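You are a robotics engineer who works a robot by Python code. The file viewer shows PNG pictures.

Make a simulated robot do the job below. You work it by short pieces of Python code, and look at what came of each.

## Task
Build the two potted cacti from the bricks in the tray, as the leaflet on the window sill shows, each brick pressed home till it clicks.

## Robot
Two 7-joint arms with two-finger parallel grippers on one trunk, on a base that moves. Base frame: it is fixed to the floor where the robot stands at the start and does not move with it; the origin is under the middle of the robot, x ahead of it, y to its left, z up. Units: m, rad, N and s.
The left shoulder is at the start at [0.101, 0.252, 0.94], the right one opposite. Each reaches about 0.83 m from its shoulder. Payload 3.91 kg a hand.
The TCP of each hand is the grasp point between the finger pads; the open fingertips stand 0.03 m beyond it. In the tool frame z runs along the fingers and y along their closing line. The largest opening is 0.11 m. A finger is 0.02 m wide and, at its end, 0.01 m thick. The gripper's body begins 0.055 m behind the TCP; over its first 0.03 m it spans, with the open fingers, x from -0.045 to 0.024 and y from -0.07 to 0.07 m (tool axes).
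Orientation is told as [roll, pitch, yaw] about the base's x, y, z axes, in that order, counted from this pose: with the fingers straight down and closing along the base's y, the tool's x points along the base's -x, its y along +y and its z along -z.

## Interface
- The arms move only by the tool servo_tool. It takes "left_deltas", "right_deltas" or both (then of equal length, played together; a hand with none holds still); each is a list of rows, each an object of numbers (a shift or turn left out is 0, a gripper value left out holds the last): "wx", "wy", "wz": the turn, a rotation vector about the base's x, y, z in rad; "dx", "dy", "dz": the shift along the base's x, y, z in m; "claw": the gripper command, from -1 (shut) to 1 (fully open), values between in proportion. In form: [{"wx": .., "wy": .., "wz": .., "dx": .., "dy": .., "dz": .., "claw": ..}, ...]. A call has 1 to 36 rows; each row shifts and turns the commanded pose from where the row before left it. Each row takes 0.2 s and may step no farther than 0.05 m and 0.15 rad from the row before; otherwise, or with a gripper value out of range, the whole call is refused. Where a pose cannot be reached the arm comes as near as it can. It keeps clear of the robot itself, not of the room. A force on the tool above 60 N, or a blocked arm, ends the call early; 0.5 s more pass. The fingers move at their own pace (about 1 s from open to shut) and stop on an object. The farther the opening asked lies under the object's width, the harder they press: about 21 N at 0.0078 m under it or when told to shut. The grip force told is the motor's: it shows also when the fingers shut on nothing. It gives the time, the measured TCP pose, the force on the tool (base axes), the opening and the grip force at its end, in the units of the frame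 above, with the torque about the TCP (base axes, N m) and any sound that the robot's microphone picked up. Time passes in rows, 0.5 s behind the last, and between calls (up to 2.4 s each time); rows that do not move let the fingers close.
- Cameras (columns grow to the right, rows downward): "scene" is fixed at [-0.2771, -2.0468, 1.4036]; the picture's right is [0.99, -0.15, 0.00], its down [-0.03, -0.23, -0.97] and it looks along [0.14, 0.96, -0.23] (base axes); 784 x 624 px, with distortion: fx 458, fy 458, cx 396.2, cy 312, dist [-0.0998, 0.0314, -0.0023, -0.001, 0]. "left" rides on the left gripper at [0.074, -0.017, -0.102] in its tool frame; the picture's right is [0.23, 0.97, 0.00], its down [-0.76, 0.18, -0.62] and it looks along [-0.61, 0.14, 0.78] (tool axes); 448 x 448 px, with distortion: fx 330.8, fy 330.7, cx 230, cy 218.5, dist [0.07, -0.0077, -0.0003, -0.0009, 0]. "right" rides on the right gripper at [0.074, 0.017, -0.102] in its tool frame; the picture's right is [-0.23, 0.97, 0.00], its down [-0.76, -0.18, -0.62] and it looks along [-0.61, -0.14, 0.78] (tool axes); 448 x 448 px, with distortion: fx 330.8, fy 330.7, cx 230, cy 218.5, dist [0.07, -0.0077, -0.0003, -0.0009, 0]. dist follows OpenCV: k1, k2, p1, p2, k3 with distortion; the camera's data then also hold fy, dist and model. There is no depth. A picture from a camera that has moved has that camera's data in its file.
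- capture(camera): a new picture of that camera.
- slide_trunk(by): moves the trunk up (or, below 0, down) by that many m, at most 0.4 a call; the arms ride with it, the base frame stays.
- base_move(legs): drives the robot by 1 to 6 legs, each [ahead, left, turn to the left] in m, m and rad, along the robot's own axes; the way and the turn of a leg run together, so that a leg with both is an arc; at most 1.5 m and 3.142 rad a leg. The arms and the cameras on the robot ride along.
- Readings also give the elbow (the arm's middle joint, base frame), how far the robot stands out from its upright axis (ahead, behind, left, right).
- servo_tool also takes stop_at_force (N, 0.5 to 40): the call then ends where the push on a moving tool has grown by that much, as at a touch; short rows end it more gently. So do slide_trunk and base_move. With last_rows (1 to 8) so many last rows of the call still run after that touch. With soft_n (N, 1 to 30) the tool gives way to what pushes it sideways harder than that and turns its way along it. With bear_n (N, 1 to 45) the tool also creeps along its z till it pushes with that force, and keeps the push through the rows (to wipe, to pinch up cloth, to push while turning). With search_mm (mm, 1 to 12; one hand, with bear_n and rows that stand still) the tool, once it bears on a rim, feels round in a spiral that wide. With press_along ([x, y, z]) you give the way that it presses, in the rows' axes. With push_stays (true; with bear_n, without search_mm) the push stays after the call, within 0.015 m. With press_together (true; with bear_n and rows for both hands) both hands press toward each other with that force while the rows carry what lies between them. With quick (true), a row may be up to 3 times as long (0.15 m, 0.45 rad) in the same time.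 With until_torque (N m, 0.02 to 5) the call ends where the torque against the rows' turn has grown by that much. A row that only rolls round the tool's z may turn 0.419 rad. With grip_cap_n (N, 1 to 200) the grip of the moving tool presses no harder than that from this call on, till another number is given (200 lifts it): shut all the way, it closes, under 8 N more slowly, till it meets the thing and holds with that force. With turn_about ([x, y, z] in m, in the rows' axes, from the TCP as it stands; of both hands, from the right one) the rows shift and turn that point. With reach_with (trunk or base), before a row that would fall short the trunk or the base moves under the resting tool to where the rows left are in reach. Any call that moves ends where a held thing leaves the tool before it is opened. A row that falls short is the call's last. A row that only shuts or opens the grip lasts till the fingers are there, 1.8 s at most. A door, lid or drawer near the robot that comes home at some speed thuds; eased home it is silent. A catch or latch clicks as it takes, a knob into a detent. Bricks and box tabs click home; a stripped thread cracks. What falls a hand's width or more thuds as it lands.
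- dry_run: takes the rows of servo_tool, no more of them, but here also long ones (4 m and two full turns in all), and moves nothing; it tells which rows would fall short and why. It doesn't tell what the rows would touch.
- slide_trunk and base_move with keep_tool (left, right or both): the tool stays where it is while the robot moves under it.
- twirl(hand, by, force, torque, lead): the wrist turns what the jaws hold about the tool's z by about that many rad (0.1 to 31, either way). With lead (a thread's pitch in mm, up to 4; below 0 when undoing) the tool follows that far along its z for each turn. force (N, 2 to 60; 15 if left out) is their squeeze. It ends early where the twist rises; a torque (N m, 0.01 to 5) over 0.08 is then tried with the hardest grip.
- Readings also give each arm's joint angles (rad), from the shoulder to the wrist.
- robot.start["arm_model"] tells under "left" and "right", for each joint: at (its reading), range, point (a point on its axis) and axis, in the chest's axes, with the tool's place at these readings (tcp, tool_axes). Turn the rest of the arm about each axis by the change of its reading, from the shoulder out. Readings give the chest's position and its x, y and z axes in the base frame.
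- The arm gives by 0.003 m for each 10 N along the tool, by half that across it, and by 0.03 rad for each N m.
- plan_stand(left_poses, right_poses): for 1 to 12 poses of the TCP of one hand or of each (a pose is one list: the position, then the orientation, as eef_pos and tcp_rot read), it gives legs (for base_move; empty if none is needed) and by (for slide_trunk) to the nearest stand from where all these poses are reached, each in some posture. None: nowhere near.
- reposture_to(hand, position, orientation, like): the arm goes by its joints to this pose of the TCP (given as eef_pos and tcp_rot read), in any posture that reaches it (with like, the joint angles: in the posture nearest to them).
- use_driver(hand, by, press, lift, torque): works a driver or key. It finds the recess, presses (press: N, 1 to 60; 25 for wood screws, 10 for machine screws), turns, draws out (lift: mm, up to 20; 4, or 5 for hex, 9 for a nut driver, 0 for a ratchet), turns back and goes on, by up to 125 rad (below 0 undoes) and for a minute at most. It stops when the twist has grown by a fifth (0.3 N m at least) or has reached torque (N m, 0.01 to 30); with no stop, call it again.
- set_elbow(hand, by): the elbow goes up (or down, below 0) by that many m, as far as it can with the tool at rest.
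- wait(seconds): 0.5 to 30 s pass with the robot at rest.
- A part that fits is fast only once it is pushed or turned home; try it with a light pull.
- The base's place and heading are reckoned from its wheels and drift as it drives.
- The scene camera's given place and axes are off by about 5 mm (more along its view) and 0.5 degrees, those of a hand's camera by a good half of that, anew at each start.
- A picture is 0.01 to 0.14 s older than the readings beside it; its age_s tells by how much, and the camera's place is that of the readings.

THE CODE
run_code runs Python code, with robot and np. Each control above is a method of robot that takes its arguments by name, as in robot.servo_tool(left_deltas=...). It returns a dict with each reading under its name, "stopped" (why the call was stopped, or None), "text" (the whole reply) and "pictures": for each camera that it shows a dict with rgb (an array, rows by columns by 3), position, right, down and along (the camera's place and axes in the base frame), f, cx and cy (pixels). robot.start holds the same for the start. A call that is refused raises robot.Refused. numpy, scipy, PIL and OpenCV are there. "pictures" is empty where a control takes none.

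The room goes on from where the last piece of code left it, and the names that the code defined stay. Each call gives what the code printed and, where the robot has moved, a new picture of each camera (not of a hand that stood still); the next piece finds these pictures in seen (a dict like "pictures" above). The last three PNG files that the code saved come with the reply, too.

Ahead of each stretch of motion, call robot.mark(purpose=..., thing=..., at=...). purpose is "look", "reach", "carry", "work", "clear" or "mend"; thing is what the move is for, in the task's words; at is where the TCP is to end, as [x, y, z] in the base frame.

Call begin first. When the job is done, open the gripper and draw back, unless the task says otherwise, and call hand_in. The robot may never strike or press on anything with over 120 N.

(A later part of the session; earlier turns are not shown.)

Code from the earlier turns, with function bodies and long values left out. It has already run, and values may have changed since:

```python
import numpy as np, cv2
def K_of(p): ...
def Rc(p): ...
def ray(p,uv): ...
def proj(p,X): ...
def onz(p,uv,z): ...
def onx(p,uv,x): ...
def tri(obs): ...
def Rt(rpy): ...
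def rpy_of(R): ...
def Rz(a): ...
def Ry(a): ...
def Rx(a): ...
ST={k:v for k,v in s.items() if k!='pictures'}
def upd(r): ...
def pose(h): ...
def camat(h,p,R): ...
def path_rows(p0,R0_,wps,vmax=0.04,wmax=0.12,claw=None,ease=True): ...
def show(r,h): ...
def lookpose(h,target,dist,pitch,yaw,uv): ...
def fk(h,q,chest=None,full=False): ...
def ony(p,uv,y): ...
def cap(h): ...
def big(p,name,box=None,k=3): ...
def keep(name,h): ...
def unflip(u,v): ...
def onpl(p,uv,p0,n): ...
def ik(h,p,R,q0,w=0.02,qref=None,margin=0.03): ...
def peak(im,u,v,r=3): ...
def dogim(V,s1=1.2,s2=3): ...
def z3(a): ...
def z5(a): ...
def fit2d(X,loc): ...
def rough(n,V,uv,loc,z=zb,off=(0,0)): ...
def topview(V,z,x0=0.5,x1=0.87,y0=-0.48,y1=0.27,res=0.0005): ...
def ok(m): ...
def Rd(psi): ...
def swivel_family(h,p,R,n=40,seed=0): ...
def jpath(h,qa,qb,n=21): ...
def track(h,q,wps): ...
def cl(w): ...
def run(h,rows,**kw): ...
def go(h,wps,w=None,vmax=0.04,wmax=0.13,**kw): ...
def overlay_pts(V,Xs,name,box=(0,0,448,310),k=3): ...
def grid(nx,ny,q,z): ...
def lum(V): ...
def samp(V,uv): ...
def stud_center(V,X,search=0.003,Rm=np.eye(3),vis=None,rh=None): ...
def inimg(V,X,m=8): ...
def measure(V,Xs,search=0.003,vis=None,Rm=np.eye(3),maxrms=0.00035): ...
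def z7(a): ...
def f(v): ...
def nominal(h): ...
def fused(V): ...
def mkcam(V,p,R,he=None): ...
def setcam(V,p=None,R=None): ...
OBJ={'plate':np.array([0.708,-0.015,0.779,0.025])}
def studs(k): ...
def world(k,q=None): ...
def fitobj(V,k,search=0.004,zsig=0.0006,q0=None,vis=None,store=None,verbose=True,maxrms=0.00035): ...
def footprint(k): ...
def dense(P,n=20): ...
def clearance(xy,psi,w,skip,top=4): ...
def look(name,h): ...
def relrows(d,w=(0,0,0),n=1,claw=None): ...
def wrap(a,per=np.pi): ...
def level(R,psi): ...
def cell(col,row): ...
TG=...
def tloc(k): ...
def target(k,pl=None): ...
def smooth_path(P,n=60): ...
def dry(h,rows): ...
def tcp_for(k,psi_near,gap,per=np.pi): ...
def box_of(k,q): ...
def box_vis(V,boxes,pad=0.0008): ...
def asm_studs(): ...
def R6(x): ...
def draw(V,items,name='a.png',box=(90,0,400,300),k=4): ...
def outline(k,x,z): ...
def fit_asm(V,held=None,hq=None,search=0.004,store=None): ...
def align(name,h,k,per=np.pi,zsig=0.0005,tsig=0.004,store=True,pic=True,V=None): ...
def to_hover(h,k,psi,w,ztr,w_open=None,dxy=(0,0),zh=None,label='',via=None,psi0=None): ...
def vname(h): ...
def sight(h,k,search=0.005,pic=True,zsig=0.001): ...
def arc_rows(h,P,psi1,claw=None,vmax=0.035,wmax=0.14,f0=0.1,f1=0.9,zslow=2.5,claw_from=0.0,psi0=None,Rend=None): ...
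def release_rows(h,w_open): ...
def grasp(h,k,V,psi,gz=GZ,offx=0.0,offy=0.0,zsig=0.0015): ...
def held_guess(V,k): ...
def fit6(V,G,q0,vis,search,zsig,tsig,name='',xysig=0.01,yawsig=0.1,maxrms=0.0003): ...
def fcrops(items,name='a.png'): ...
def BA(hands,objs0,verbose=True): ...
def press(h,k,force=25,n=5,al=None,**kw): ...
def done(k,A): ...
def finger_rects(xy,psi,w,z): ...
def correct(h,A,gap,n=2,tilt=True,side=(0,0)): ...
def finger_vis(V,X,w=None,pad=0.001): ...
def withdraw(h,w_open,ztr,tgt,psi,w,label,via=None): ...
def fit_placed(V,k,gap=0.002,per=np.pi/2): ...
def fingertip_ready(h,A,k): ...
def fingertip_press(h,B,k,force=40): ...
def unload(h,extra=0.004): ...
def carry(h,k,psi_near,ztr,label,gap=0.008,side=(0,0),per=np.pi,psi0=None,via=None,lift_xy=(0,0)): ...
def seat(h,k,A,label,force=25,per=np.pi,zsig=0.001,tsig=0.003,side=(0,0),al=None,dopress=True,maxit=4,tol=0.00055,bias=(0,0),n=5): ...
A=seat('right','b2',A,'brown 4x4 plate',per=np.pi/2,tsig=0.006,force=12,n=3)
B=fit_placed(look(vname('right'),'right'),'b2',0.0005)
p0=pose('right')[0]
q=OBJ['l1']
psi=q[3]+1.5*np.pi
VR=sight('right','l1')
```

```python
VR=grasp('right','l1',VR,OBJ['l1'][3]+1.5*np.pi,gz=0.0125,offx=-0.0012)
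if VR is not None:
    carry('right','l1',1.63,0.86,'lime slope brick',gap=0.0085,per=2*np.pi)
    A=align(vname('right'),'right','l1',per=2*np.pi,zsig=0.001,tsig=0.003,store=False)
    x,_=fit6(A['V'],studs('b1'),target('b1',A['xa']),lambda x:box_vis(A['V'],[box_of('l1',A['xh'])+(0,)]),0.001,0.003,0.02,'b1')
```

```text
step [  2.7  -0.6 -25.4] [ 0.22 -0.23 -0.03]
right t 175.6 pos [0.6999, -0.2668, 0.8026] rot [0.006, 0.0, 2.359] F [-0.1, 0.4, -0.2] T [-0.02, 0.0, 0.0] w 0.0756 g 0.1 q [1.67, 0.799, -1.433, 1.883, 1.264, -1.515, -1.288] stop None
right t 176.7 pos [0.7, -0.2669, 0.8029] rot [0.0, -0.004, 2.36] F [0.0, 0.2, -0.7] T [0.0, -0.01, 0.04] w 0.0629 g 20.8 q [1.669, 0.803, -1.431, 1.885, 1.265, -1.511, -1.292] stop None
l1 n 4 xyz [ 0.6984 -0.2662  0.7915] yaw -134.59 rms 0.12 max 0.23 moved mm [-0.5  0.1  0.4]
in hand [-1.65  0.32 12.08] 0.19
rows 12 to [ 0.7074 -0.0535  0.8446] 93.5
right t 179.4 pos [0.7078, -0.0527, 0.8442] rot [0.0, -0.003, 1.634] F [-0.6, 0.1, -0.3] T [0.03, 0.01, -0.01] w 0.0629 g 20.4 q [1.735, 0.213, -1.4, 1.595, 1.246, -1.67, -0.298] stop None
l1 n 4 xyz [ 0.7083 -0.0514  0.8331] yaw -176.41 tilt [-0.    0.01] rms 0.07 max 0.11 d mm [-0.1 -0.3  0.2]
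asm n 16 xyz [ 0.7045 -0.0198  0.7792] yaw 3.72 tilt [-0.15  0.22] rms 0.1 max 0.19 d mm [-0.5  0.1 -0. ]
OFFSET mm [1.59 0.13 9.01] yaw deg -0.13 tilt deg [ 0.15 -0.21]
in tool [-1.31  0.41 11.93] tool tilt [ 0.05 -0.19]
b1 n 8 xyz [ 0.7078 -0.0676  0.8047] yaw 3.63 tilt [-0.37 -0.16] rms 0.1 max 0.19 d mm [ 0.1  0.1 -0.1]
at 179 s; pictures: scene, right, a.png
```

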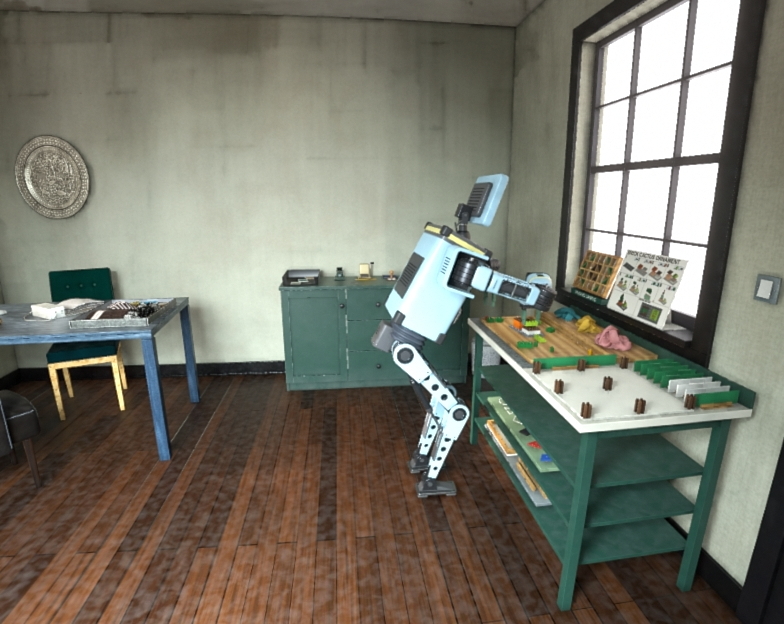

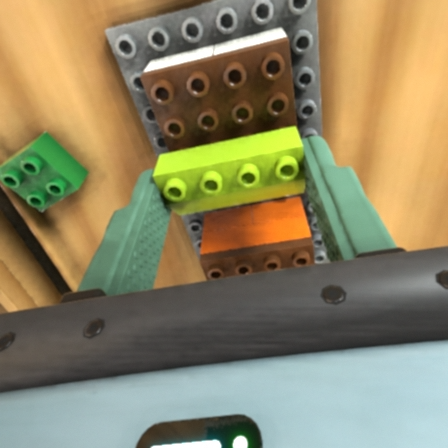

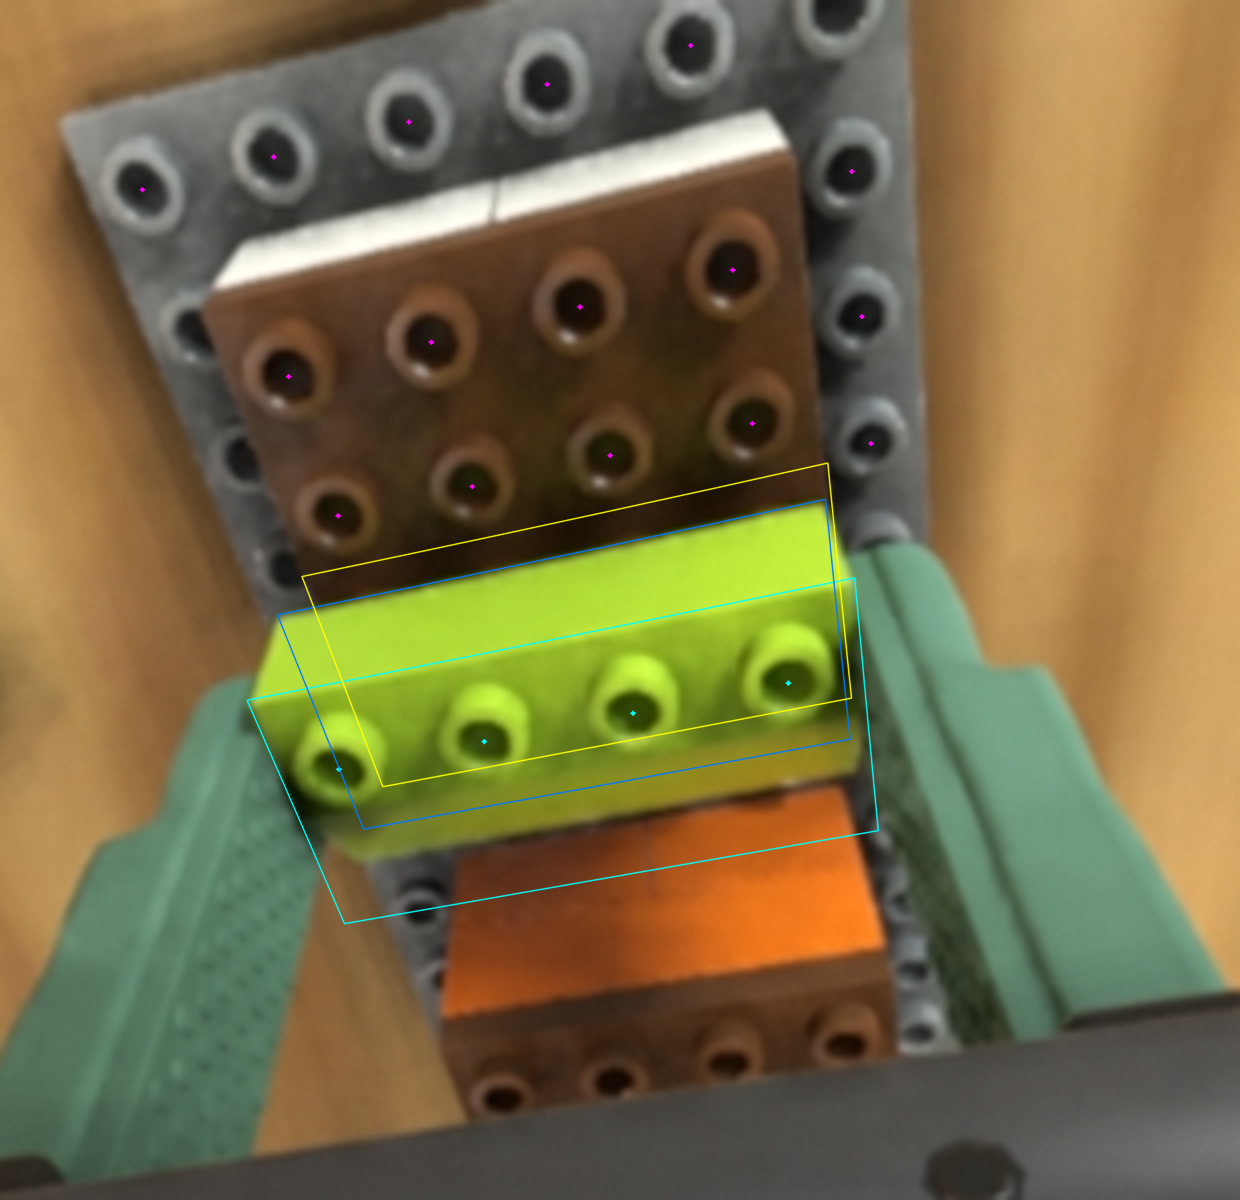

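```python
A=seat('right','l1',A,'lime slope brick',per=2*np.pi)
```

```text
step mm [-1.58 -0.24 -4.91]
right t 180.5 pos [0.7059, -0.0531, 0.8399] rot [0.0, -0.005, 1.634] F [-0.2, 0.5, 0.9] T [0.02, 0.01, 0.01] w 0.0629 g 21.1 q [1.726, 0.215, -1.405, 1.599, 1.239, -1.663, -0.297] stop None
l1 n 4 xyz [ 0.7053 -0.0515  0.8281] yaw -176.38 tilt [-0.   -0.01] rms 0.08 max 0.12 d mm [-0.1 -0.4  0.3]
asm n 18 xyz [ 0.7036 -0.02    0.7792] yaw 3.58 tilt [-0.07  0.12] rms 0.19 max 0.42 d mm [-1.3 -0.1  0. ]
OFFSET mm [-0.4   0.36  4.  ] yaw deg 0.04 tilt deg [ 0.07 -0.12]
in tool [-1.25  0.42 11.82] tool tilt [ 0.04 -0.26]
right t 181.7 pos [0.7065, -0.0532, 0.8365] rot [0.001, 0.002, 1.63] F [-2.3, -4.3, 23.9] T [-0.03, 0.26, -0.04] w 0.0629 g 20.6 q [1.719, 0.209, -1.407, 1.585, 1.23, -1.66, -0.302] stop None
  >> heard: click
l1 n 4 xyz [ 0.7067 -0.0519  0.8251] yaw -176.53 tilt [-0.    0.01] rms 0.08 max 0.12 d mm [-0.1 -0.4  0.4]
asm n 18 xyz [ 0.7047 -0.02    0.78  ] yaw 3.45 tilt [-0.26  0.11] rms 0.22 max 0.64 d mm [-0.2 -0.2  0.8]
OFFSET mm [-0.05  0.03  0.16] yaw deg 0.01 tilt deg [ 0.26 -0.1 ]
in tool [-1.21  0.45 11.73] tool tilt [0.01 0.12]
at 182 s; pictures: scene, right, a.png
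```

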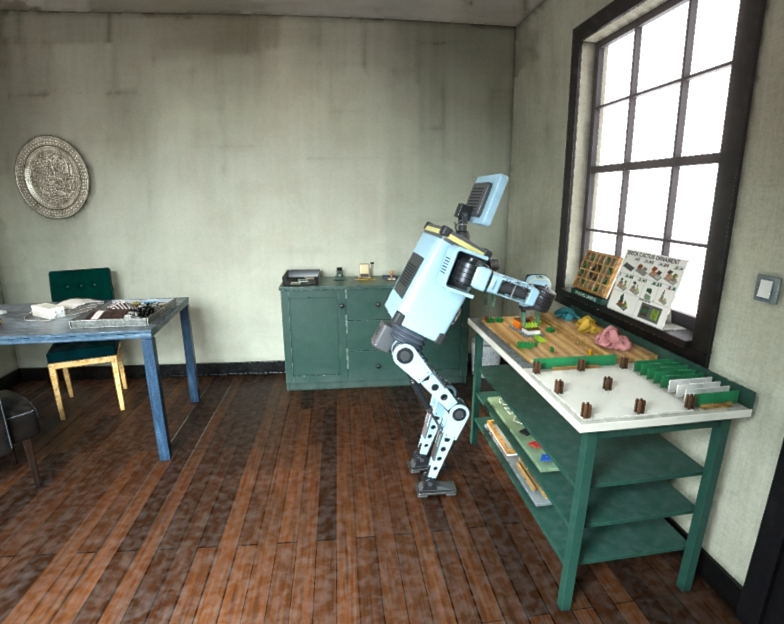

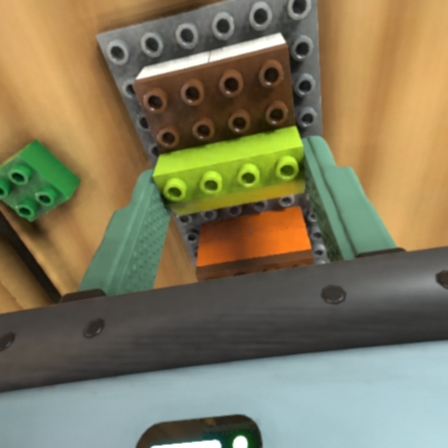

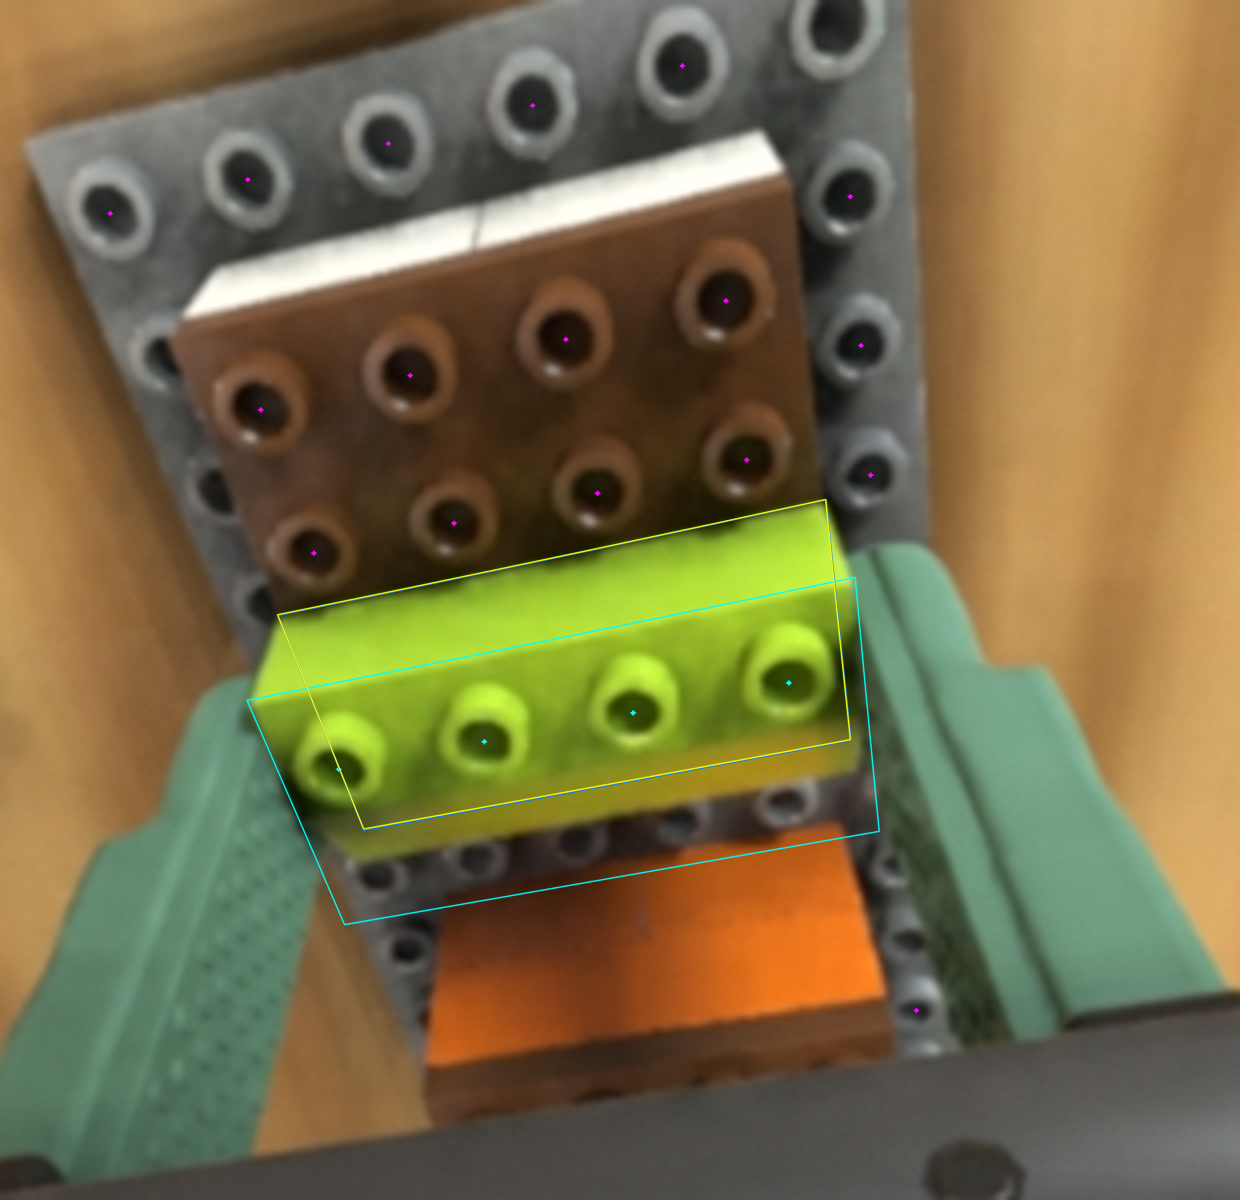

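```python
done('l1',A)
q=OBJ['l2']; psi=q[3]+np.pi/2; print(np.degrees(psi),clearance(q,psi,0.074,'l2'))
to_hover('right','l2',psi,0.074,0.866,w_open=0.074,label='lime slope brick',zh=0.832)
VR=sight('right','l2')
xa,_=fit_asm(VR)
```

```text
179.19714349242926 [(1.4, 'plate', -1), (54.0, 'c1', 1), (74.9, 'g4', 1), (86.7, 'plate', 1)]
right t 182.7 pos [0.7049, -0.0528, 0.8343] rot [0.003, 0.002, 1.631] F [-0.8, 0.0, 0.3] T [-0.02, 0.05, 0.01] w 0.0739 g 0.4 q [1.716, 0.209, -1.408, 1.593, 1.229, -1.662, -0.297] stop None
rows 15
right t 186.0 pos [0.7076, -0.1664, 0.8319] rot [-0.005, 0.001, 3.128] F [-0.6, 1.8, -0.3] T [0.03, -0.02, 0.0] w 0.0735 g 0.0 q [1.763, 0.543, -1.475, 1.799, 1.304, -1.562, -1.888] stop None
l2 n 4 xyz [ 0.7079 -0.1669  0.7922] yaw 89.14 rms 0.03 max 0.05 moved mm [ 1.6 -0.1  0.2]
in tool [-0.46  0.06 39.63] yaw -0.05 tool tilt [-0.28  0.05]
asm not seen
at 186 s; pictures: scene, right, a.png
```

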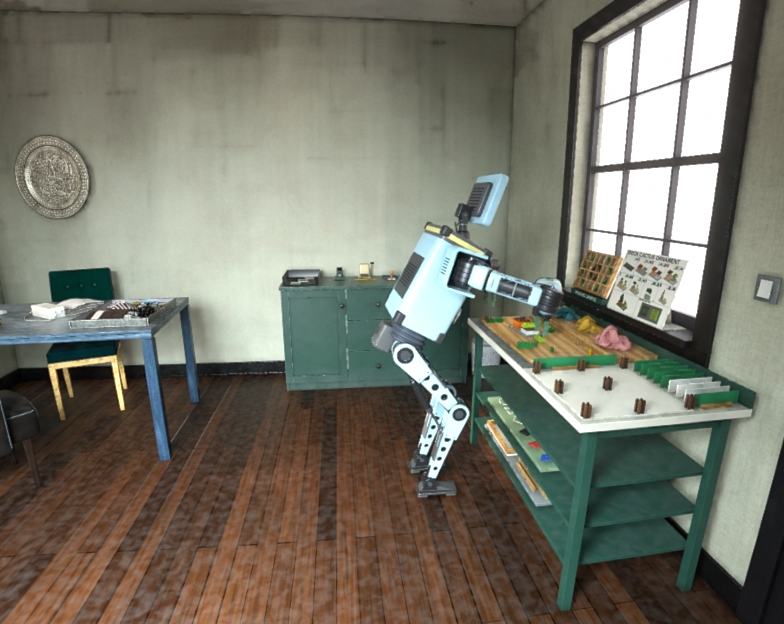

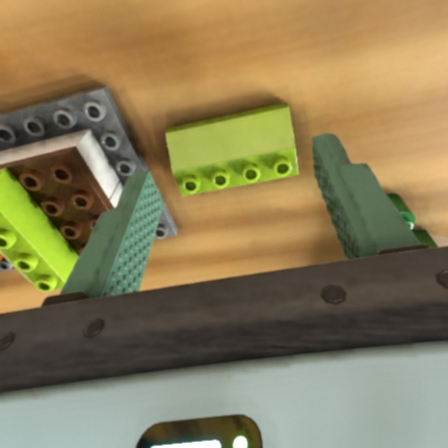

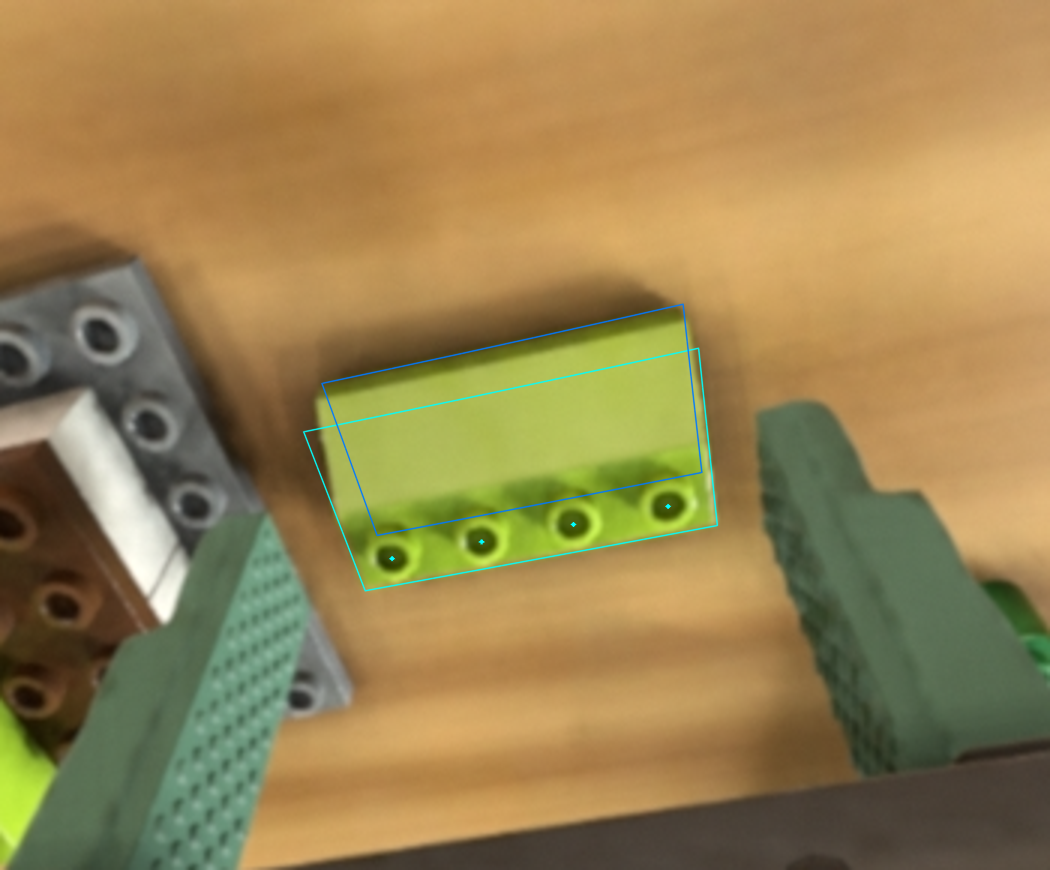

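```python
pl=OBJ['plate']; Xs=asm_studs()@Rz(pl[3]).T+pl[:3]
overlay_pts(VR,Xs[:72],'a.png',box=(0,60,240,300),k=5)
print(pl,onz(VR,[(94,110),(63,118),(110,141.5),(125,167.5),(160,231)],0.7792))
print(Xs[[60-60+0,60,61,48]]); print(np.round(Xs[:72][inimg(VR,Xs[:72])],4))
```

```text
[ 0.7047 -0.02    0.7792  0.0603] [[ 0.7439 -0.1073  0.7792]
 [ 0.7435 -0.0908  0.7792]
 [ 0.7274 -0.1072  0.7792]
 [ 0.7117 -0.1081  0.7792]
 [ 0.6646 -0.1099  0.7792]]
[[ 0.6701 -0.1103  0.7792]
 [ 0.75   -0.1055  0.7792]
 [ 0.749  -0.0895  0.7792]
 [ 0.734  -0.1064  0.7792]]
[[ 0.6701 -0.1103  0.7792]
 [ 0.6691 -0.0943  0.7792]
 [ 0.6682 -0.0784  0.7792]
 [ 0.6672 -0.0624  0.7792]
 [ 0.6663 -0.0464  0.7792]
 [ 0.6653 -0.0304  0.7792]
 [ 0.6643 -0.0145  0.7792]
 [ 0.6861 -0.1093  0.7792]
 [ 0.6851 -0.0934  0.7792]
 [ 0.6842 -0.0774  0.7792]
 [ 0.6832 -0.0614  0.7792]
 [ 0.6822 -0.0454  0.7792]
 [ 0.6813 -0.0295  0.7792]
 [ 0.702  -0.1084  0.7792]
 [ 0.7011 -0.0924  0.7792]
 [ 0.7001 -0.0764  0.7792]
 [ 0.6992 -0.0605  0.7792]
 [ 0.6982 -0.0445  0.7792]
 [ 0.6972 -0.0285  0.7792]
 [ 0.718  -0.1074  0.7792]
 [ 0.7171 -0.0914  0.7792]
 [ 0.7161 -0.0755  0.7792]
 [ 0.7151 -0.0595  0.7792]
 [ 0.7142 -0.0435  0.7792]
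 [ 0.734  -0.1064  0.7792]
 [ 0.733  -0.0905  0.7792]
 [ 0.7321 -0.0745  0.7792]
 [ 0.7311 -0.0585  0.7792]
 [ 0.75   -0.1055  0.7792]
 [ 0.749  -0.0895  0.7792]
 [ 0.748  -0.0735  0.7792]]
at 186 s; pictures: a.png
```

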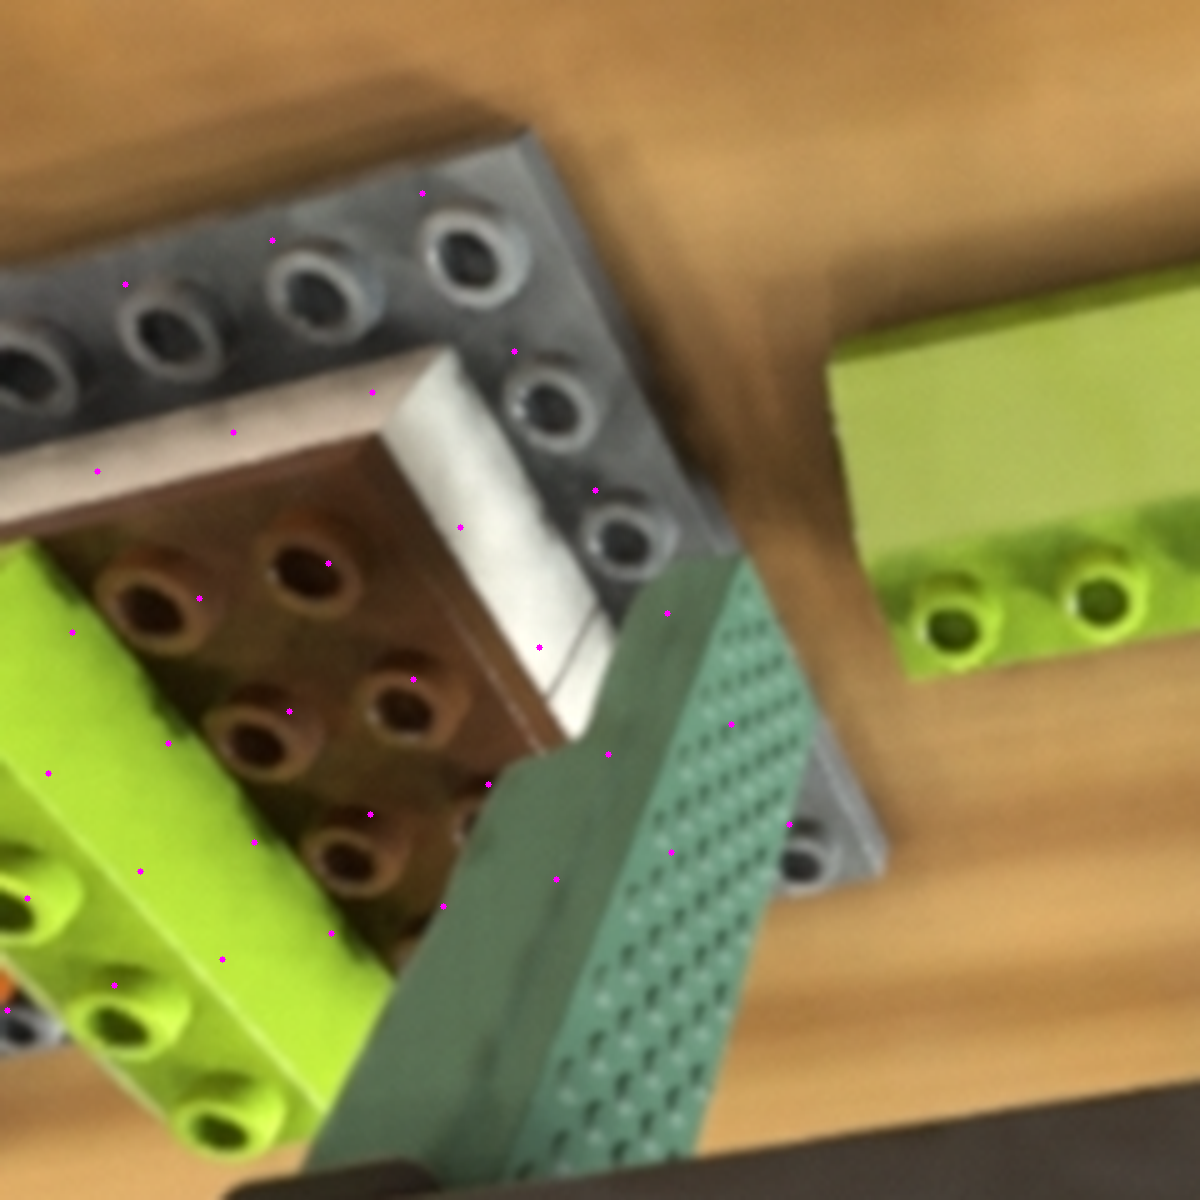

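```python
OBJ['plate']=np.array([0.6990,-0.0212,0.7792,0.05])
xa,_=fit_asm(VR); OBJ['plate']=np.r_[xa[:2],0.7792,xa[3]]
print(clearance(OBJ['l2'],OBJ['l2'][3]+np.pi/2,0.074,'l2'))
robot.mark(purpose='reach',thing='lime slope brick',at=[float(OBJ['l2'][0]),float(OBJ['l2'][1]),0.807])
VR=grasp('right','l2',VR,OBJ['l2'][3]+np.pi/2,gz=0.015,offx=0.002)
if VR is not None:
    xa,_=fit_asm(VR)
    if xa is not None: OBJ['plate']=np.r_[xa[:2],0.7792,xa[3]]
    ps0=rpy_of(pose('right')[1])[2]%(2*np.pi)
    pt,psi=tcp_for('l2',1.63,0.009,2*np.pi); pt[1]-=0.006; p0=pose('right')[0]
    P=[[p0[0],p0[1],0.858],[pt[0],pt[1]-0.012,0.860],pt]
    rows=arc_rows('right',P,psi,f0=0.3,f1=0.8,psi0=ps0); print(len(rows),pt,np.degrees(psi))
    assert dry('right',rows)
    robot.mark(purpose='carry',thing='lime slope brick',at=[float(v) for v in tcp_for('l2',1.63,0,2*np.pi)[0]])
    run('right',rows)
    A=align(vname('right'),'right','l2',per=2*np.pi,zsig=0.001,tsig=0.003,store=False)
```

```text
asm n 11 xyz [ 0.7007 -0.02    0.7797] yaw 1.83 tilt [ 0.01 -0.03] rms 0.21 max 0.36 d mm [1.7 1.2 0.5]
[(2.0, 'plate', -1), (55.2, 'c1', 1), (76.4, 'g4', 1), (87.4, 'plate', 1)]
step [ -2.4   0.2 -24.6] [-0.28  0.05 -0.05]
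right t 187.5 pos [0.7042, -0.1663, 0.8069] rot [0.004, 0.002, 3.128] F [0.1, -0.4, -0.2] T [0.0, -0.01, -0.01] w 0.0735 g 0.0 q [1.724, 0.534, -1.499, 1.785, 1.26, -1.534, -1.887] stop None
right t 188.5 pos [0.7043, -0.1675, 0.8072] rot [0.004, 0.002, 3.128] F [0.0, -1.0, 0.0] T [0.01, 0.0, -0.01] w 0.0625 g 20.3 q [1.724, 0.538, -1.499, 1.787, 1.26, -1.534, -1.887] stop None
l2 n 4 xyz [ 0.7076 -0.1684  0.7923] yaw 89.29 rms 0.06 max 0.1 moved mm [ 1.3 -0.3 -0.2]
in hand [ 3.32  0.33 15.21] 0.08
asm n 8 xyz [ 0.7002 -0.0205  0.7795] yaw 1.98 tilt [-0.02 -0.14] rms 0.23 max 0.45 d mm [-0.6 -0.4  0.3]
16 [ 0.7026 -0.0871  0.8482] 91.9039806399817
right t 192.3 pos [0.7035, -0.0851, 0.8496] rot [-0.002, -0.002, 1.599] F [0.6, -0.5, -0.5] T [0.02, -0.01, 0.0] w 0.0625 g 20.8 q [1.723, 0.309, -1.377, 1.691, 1.251, -1.686, -0.271] stop None
l2 n 4 xyz [ 0.7029 -0.0885  0.8337] yaw 1.58 tilt [-0.   -0.04] rms 0.14 max 0.21 d mm [ 0.1  0.  -0.3]
asm n 11 xyz [ 0.6986 -0.0207  0.7795] yaw 1.91 tilt [-0.17  0.05] rms 0.2 max 0.36 d mm [-1.6 -0.2  0.3]
OFFSET mm [ 1.99 -4.03  9.13] yaw deg -0.33 tilt deg [ 0.17 -0.09]
in tool [ 3.28  0.25 15.5 ] tool tilt [-0.15 -0.17]
at 192 s; pictures: scene, right, a.png
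```

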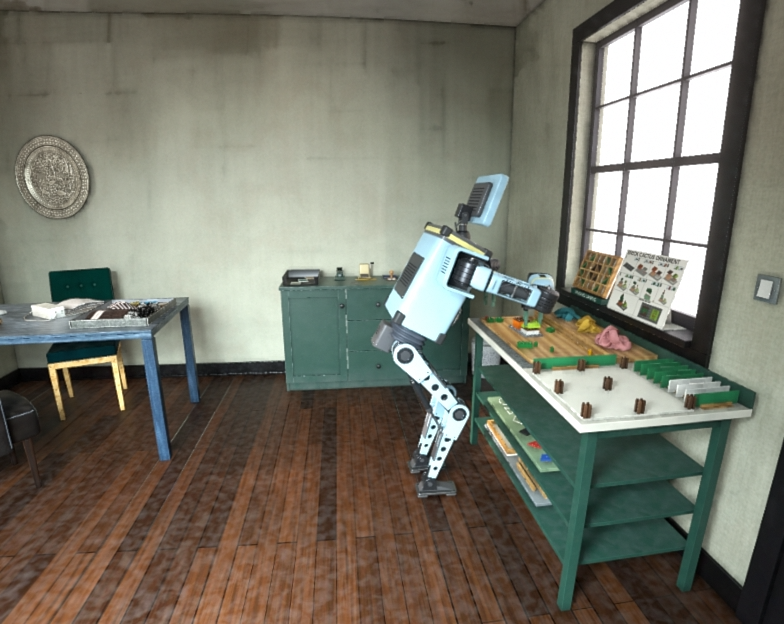

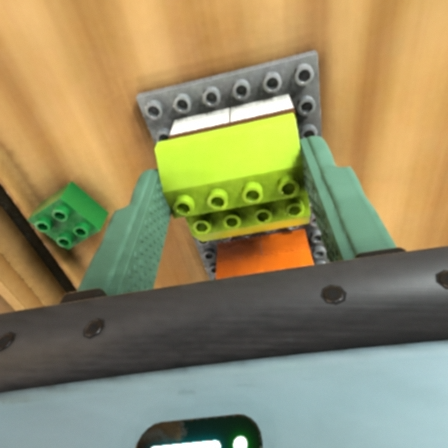

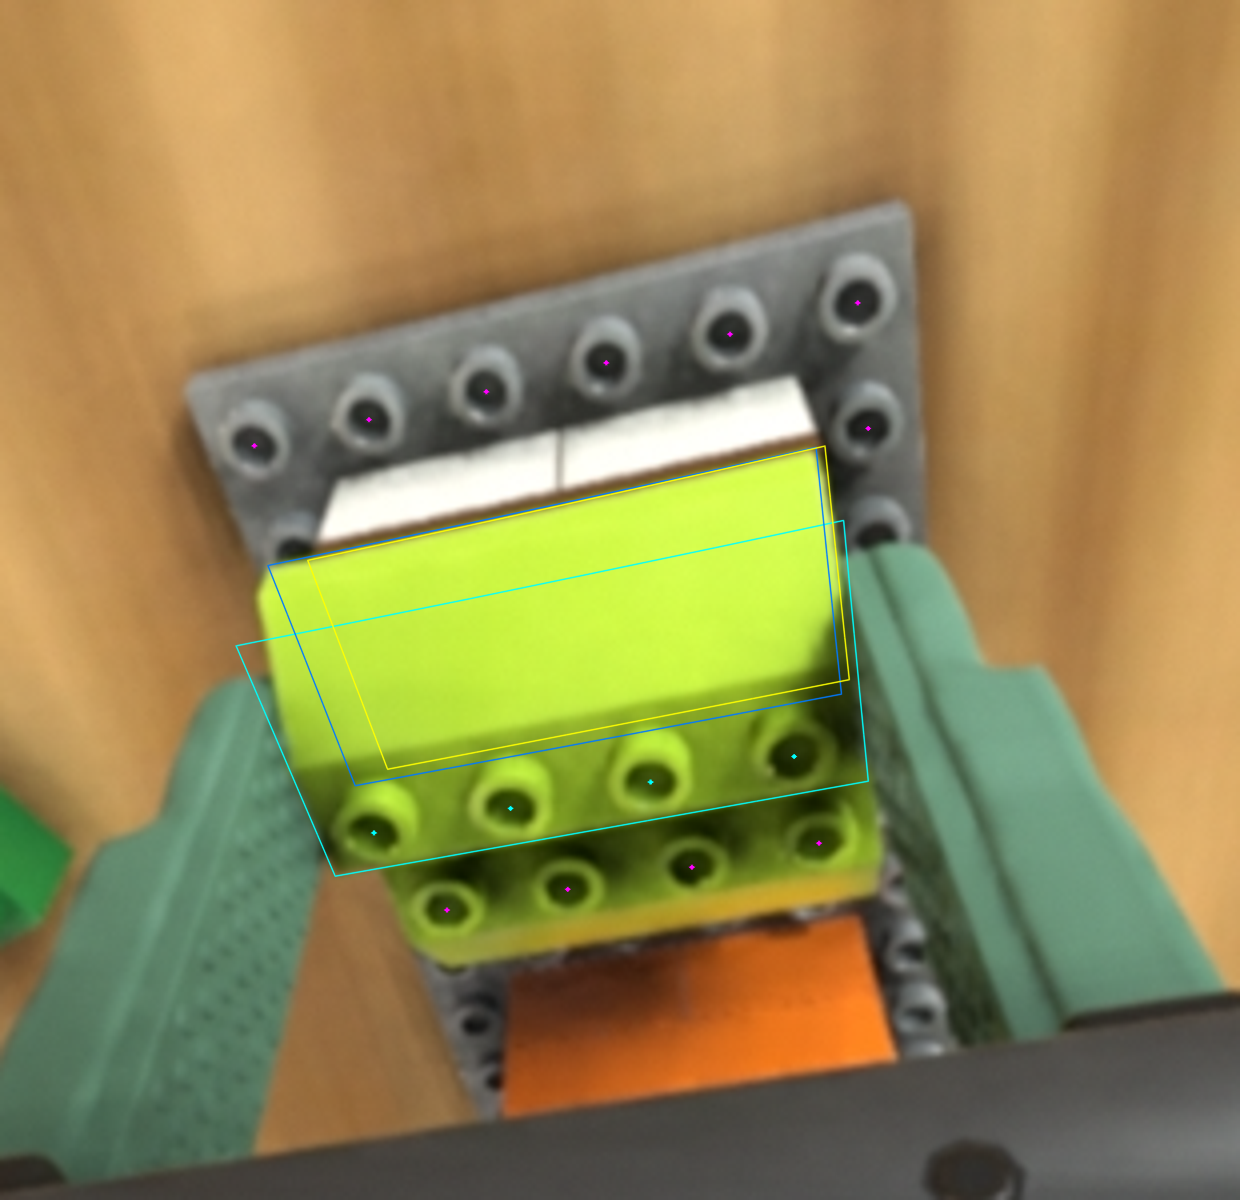

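```python
OBJ['plate']=np.r_[A['xa'][:2],0.7792,A['xa'][3]]
A=seat('right','l2',A,'lime slope brick',per=2*np.pi)
```

```text
step mm [-2.12  3.96 -5.03]
right t 193.2 pos [0.7013, -0.0798, 0.8449] rot [-0.003, -0.005, 1.61] F [0.2, 0.1, -0.6] T [0.03, 0.02, 0.01] w 0.0625 g 20.3 q [1.716, 0.298, -1.386, 1.686, 1.243, -1.679, -0.276] stop None
l2 n 4 xyz [ 0.7017 -0.0836  0.8287] yaw 2.18 tilt [-0.   -0.03] rms 0.14 max 0.23 d mm [ 0.1  0.1 -0.4]
asm n 11 xyz [ 0.6994 -0.0199  0.7799] yaw 2.0 tilt [-0.21  0.14] rms 0.17 max 0.32 d mm [0.8 0.8 0.7]
OFFSET mm [0.01 0.22 3.8 ] yaw deg 0.18 tilt deg [ 0.21 -0.17]
in tool [ 3.19  0.23 15.63] tool tilt [-0.09 -0.21]
right t 194.4 pos [0.7021, -0.0809, 0.8391] rot [-0.007, -0.006, 1.611] F [-1.6, -0.7, 21.8] T [-0.06, 0.15, -0.11] w 0.0629 g 21.1 q [1.705, 0.298, -1.388, 1.681, 1.23, -1.67, -0.281] stop None
l2 n 4 xyz [ 0.7023 -0.0837  0.8239] yaw 2.2 tilt [ 0.   -0.05] rms 0.19 max 0.23 d mm [ 0.1  0.2 -0.3]
asm n 11 xyz [ 0.6999 -0.0203  0.7793] yaw 2.19 tilt [-0.17  0.01] rms 0.15 max 0.24 d mm [1.3 0.4 0.1]
OFFSET mm [ 0.01  0.57 -0.44] yaw deg 0.01 tilt deg [ 0.18 -0.06]
in tool [ 3.09  0.19 15.48] tool tilt [-0.4  -0.36]
at 194 s; pictures: scene, right, a.png
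```

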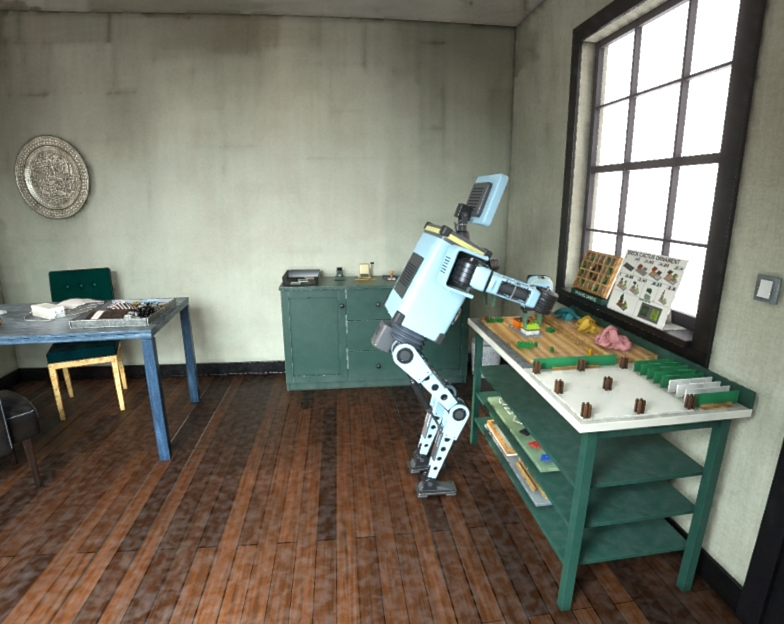

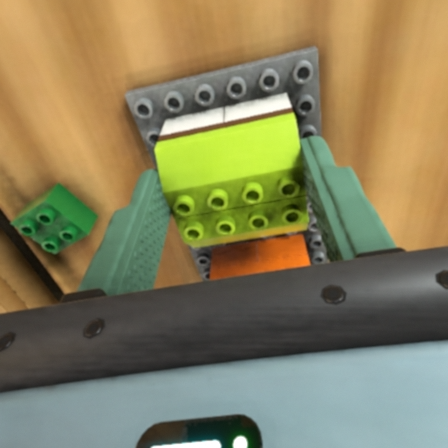

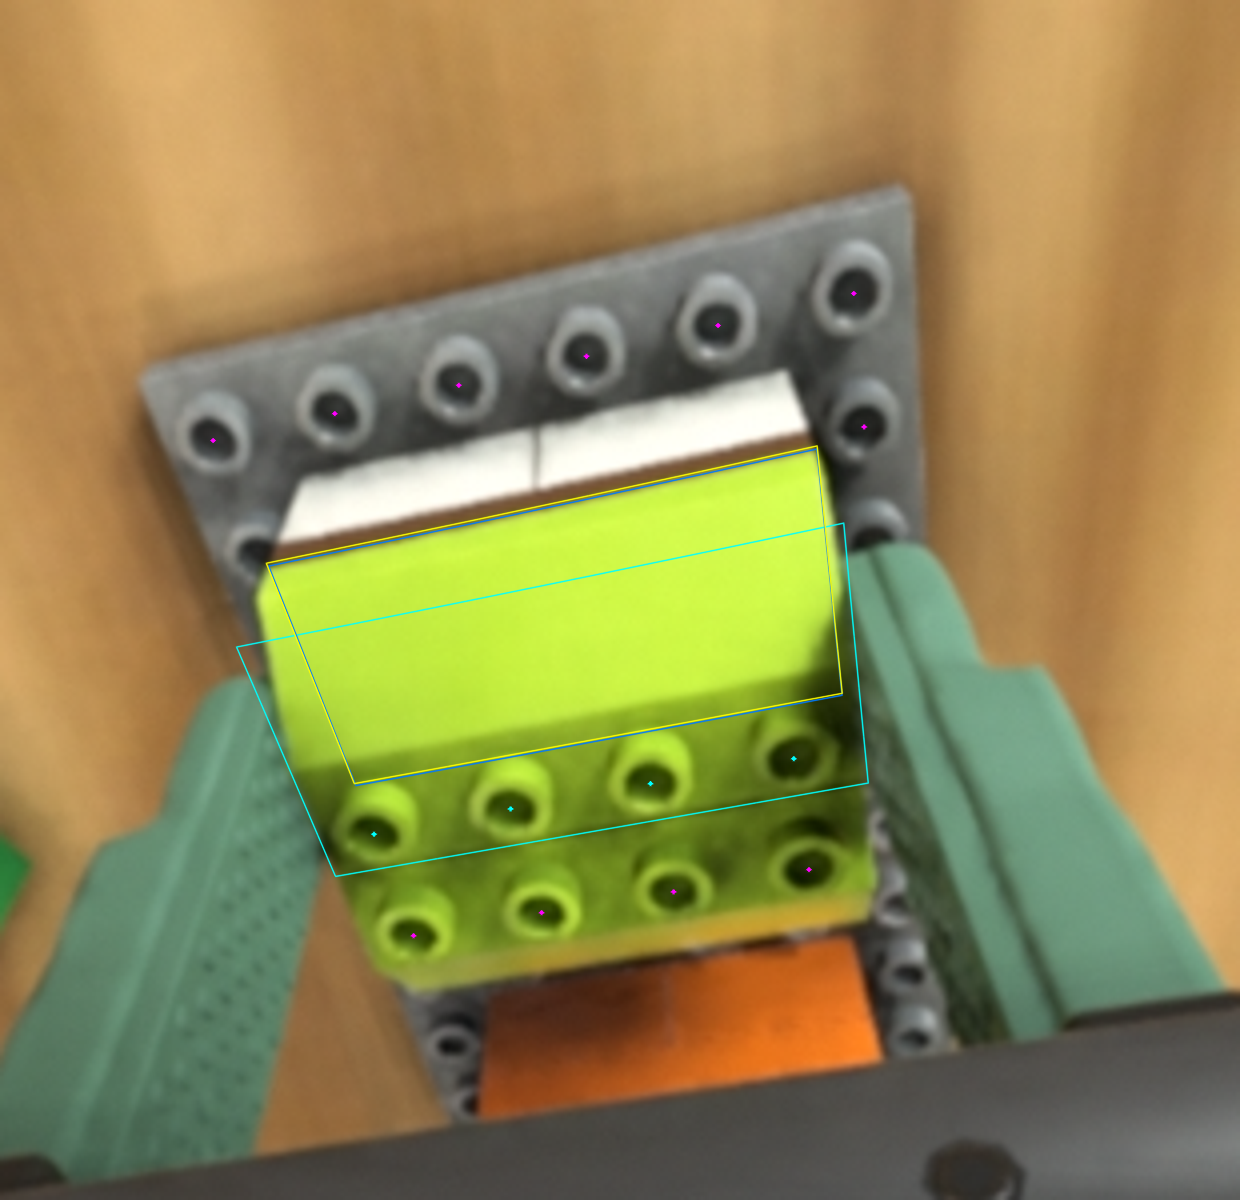

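```python
r=run('right',[dict(wx=0.004,dy=-0.00015)]*3+[dict(dz=0.0)]*3,bear_n=27,press_along=[0,0,-1])
A=align(vname('right'),'right','l2',per=2*np.pi,zsig=0.002,tsig=0.003,store=False)
```

```text
right t 195.8 pos [0.7019, -0.0817, 0.8365] rot [-0.009, -0.021, 1.609] F [-2.6, -1.4, 27.1] T [-0.03, 0.23, -0.01] w 0.0629 g 20.9 q [1.696, 0.307, -1.384, 1.684, 1.227, -1.653, -0.288] stop None
  >> heard: click
l2 n 4 xyz [ 0.7018 -0.0839  0.8233] yaw 1.97 tilt [ 0.   -0.04] rms 0.15 max 0.17 d mm [0.2 0.3 2.1]
asm n 11 xyz [ 0.6993 -0.0207  0.779 ] yaw 2.11 tilt [-0.18  0.19] rms 0.15 max 0.23 d mm [ 0.6 -0.  -0.2]
OFFSET mm [ 0.15  0.68 -0.65] yaw deg -0.14 tilt deg [ 0.18 -0.22]
in tool [ 3.02  0.15 13.15] tool tilt [-0.44 -1.22]
at 196 s; pictures: scene, a.png
```

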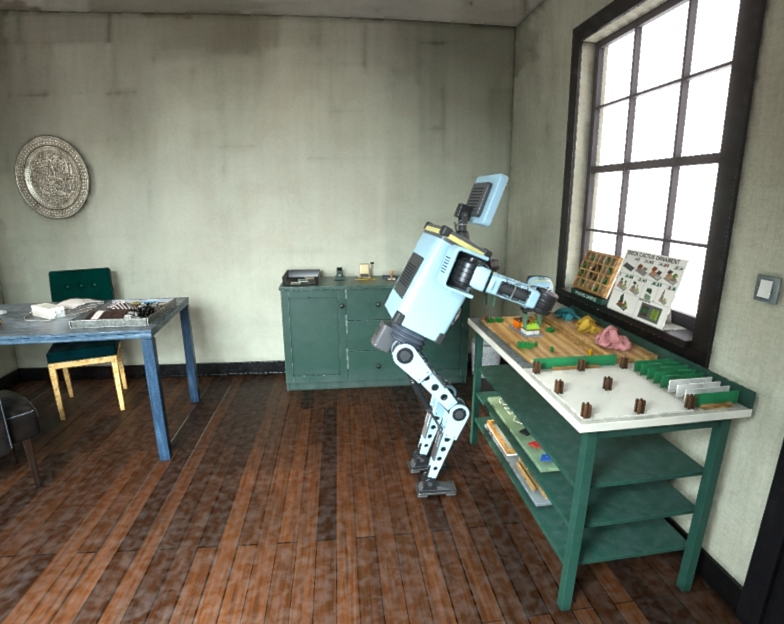

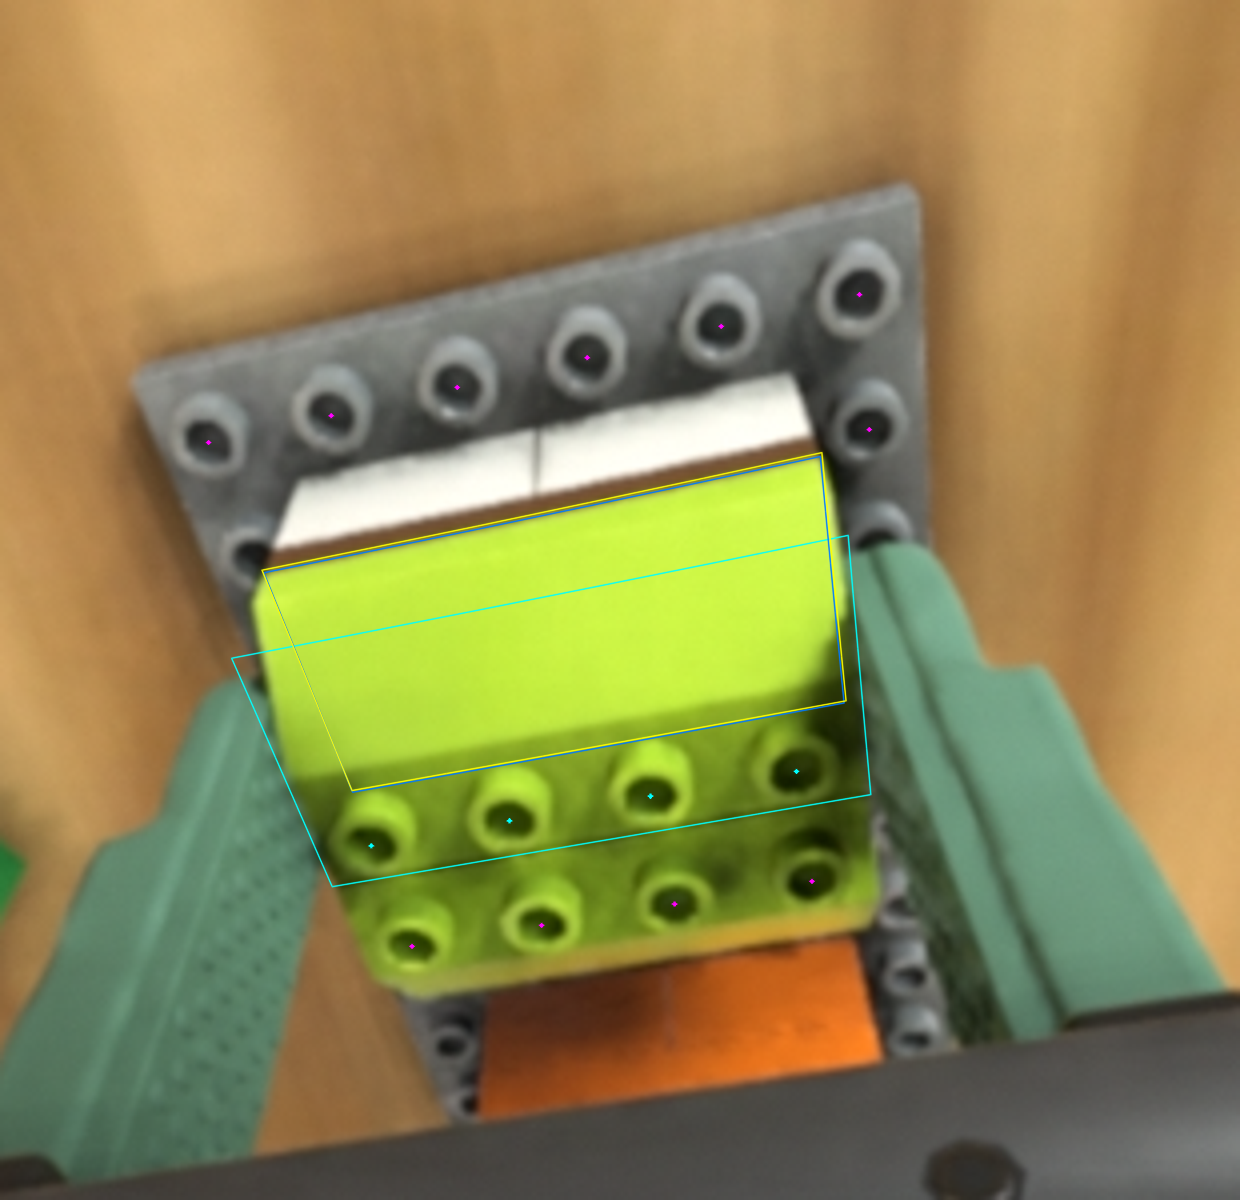

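```python
done('l2',A)
def release_rows(h,w_open):
    fz=max(ST[h+'_contact_force'][2],0)
    return [dict(dz=float(fz*(0.00050 if h=='right' else 0.00044))),dict(dz=0.0),dict(claw=cl(w_open))]
withdraw('right',0.075,0.875,[0.60,-0.31,0.875],OBJ['g4'][3]+np.pi,0.044,'lime slope brick')
VR=look(vname('right'),'right')
TG['g2'],TG['g1']=TG['g1'],TG['g2']
q=OBJ['g2']; print(clearance(q,q[3],0.043,'g2'))
to_hover('left','g2',q[3],0.043,0.86,label='green 2x2 brick',zh=0.830)
VL=sight('left','g2')
```

```text
right t 196.7 pos [0.7014, -0.0814, 0.839] rot [-0.006, -0.008, 1.609] F [-0.4, 0.1, -0.7] T [0.0, -0.01, -0.01] w 0.0747 g 0.1 q [1.702, 0.304, -1.384, 1.689, 1.229, -1.669, -0.278] stop None
rows 13
right t 199.7 pos [0.6008, -0.3127, 0.8752] rot [0.0, -0.007, 2.878] F [-0.6, -0.6, 0.5] T [-0.03, -0.04, -0.02] w 0.0435 g 0.2 q [1.705, 1.105, -1.344, 2.316, 1.391, -1.607, -1.691] stop None
[(13.1, 'g1', 1), (21.5, 'rim', 1), (28.5, 'red', 1), (34.9, 'g1', -1)]
rows 5
left t 201.0 pos [0.6382, 0.1737, 0.8285] rot [0.0, 0.0, 0.454] F [0.3, -0.3, -0.3] T [0.03, 0.01, 0.0] w 0.0437 g 0.0 q [2.033, 0.916, -1.85, 2.15, 1.381, -1.33, 1.721] stop None
g2 n 4 xyz [0.6372 0.1725 0.7918] yaw 25.77 rms 0.06 max 0.09 moved mm [-0.7 -0.3 -0.2]
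in tool [ 1.8  -0.78 36.76] yaw -0.29 tool tilt [0.1  0.05]
at 201 s; pictures: scene, right, left, a.png
```

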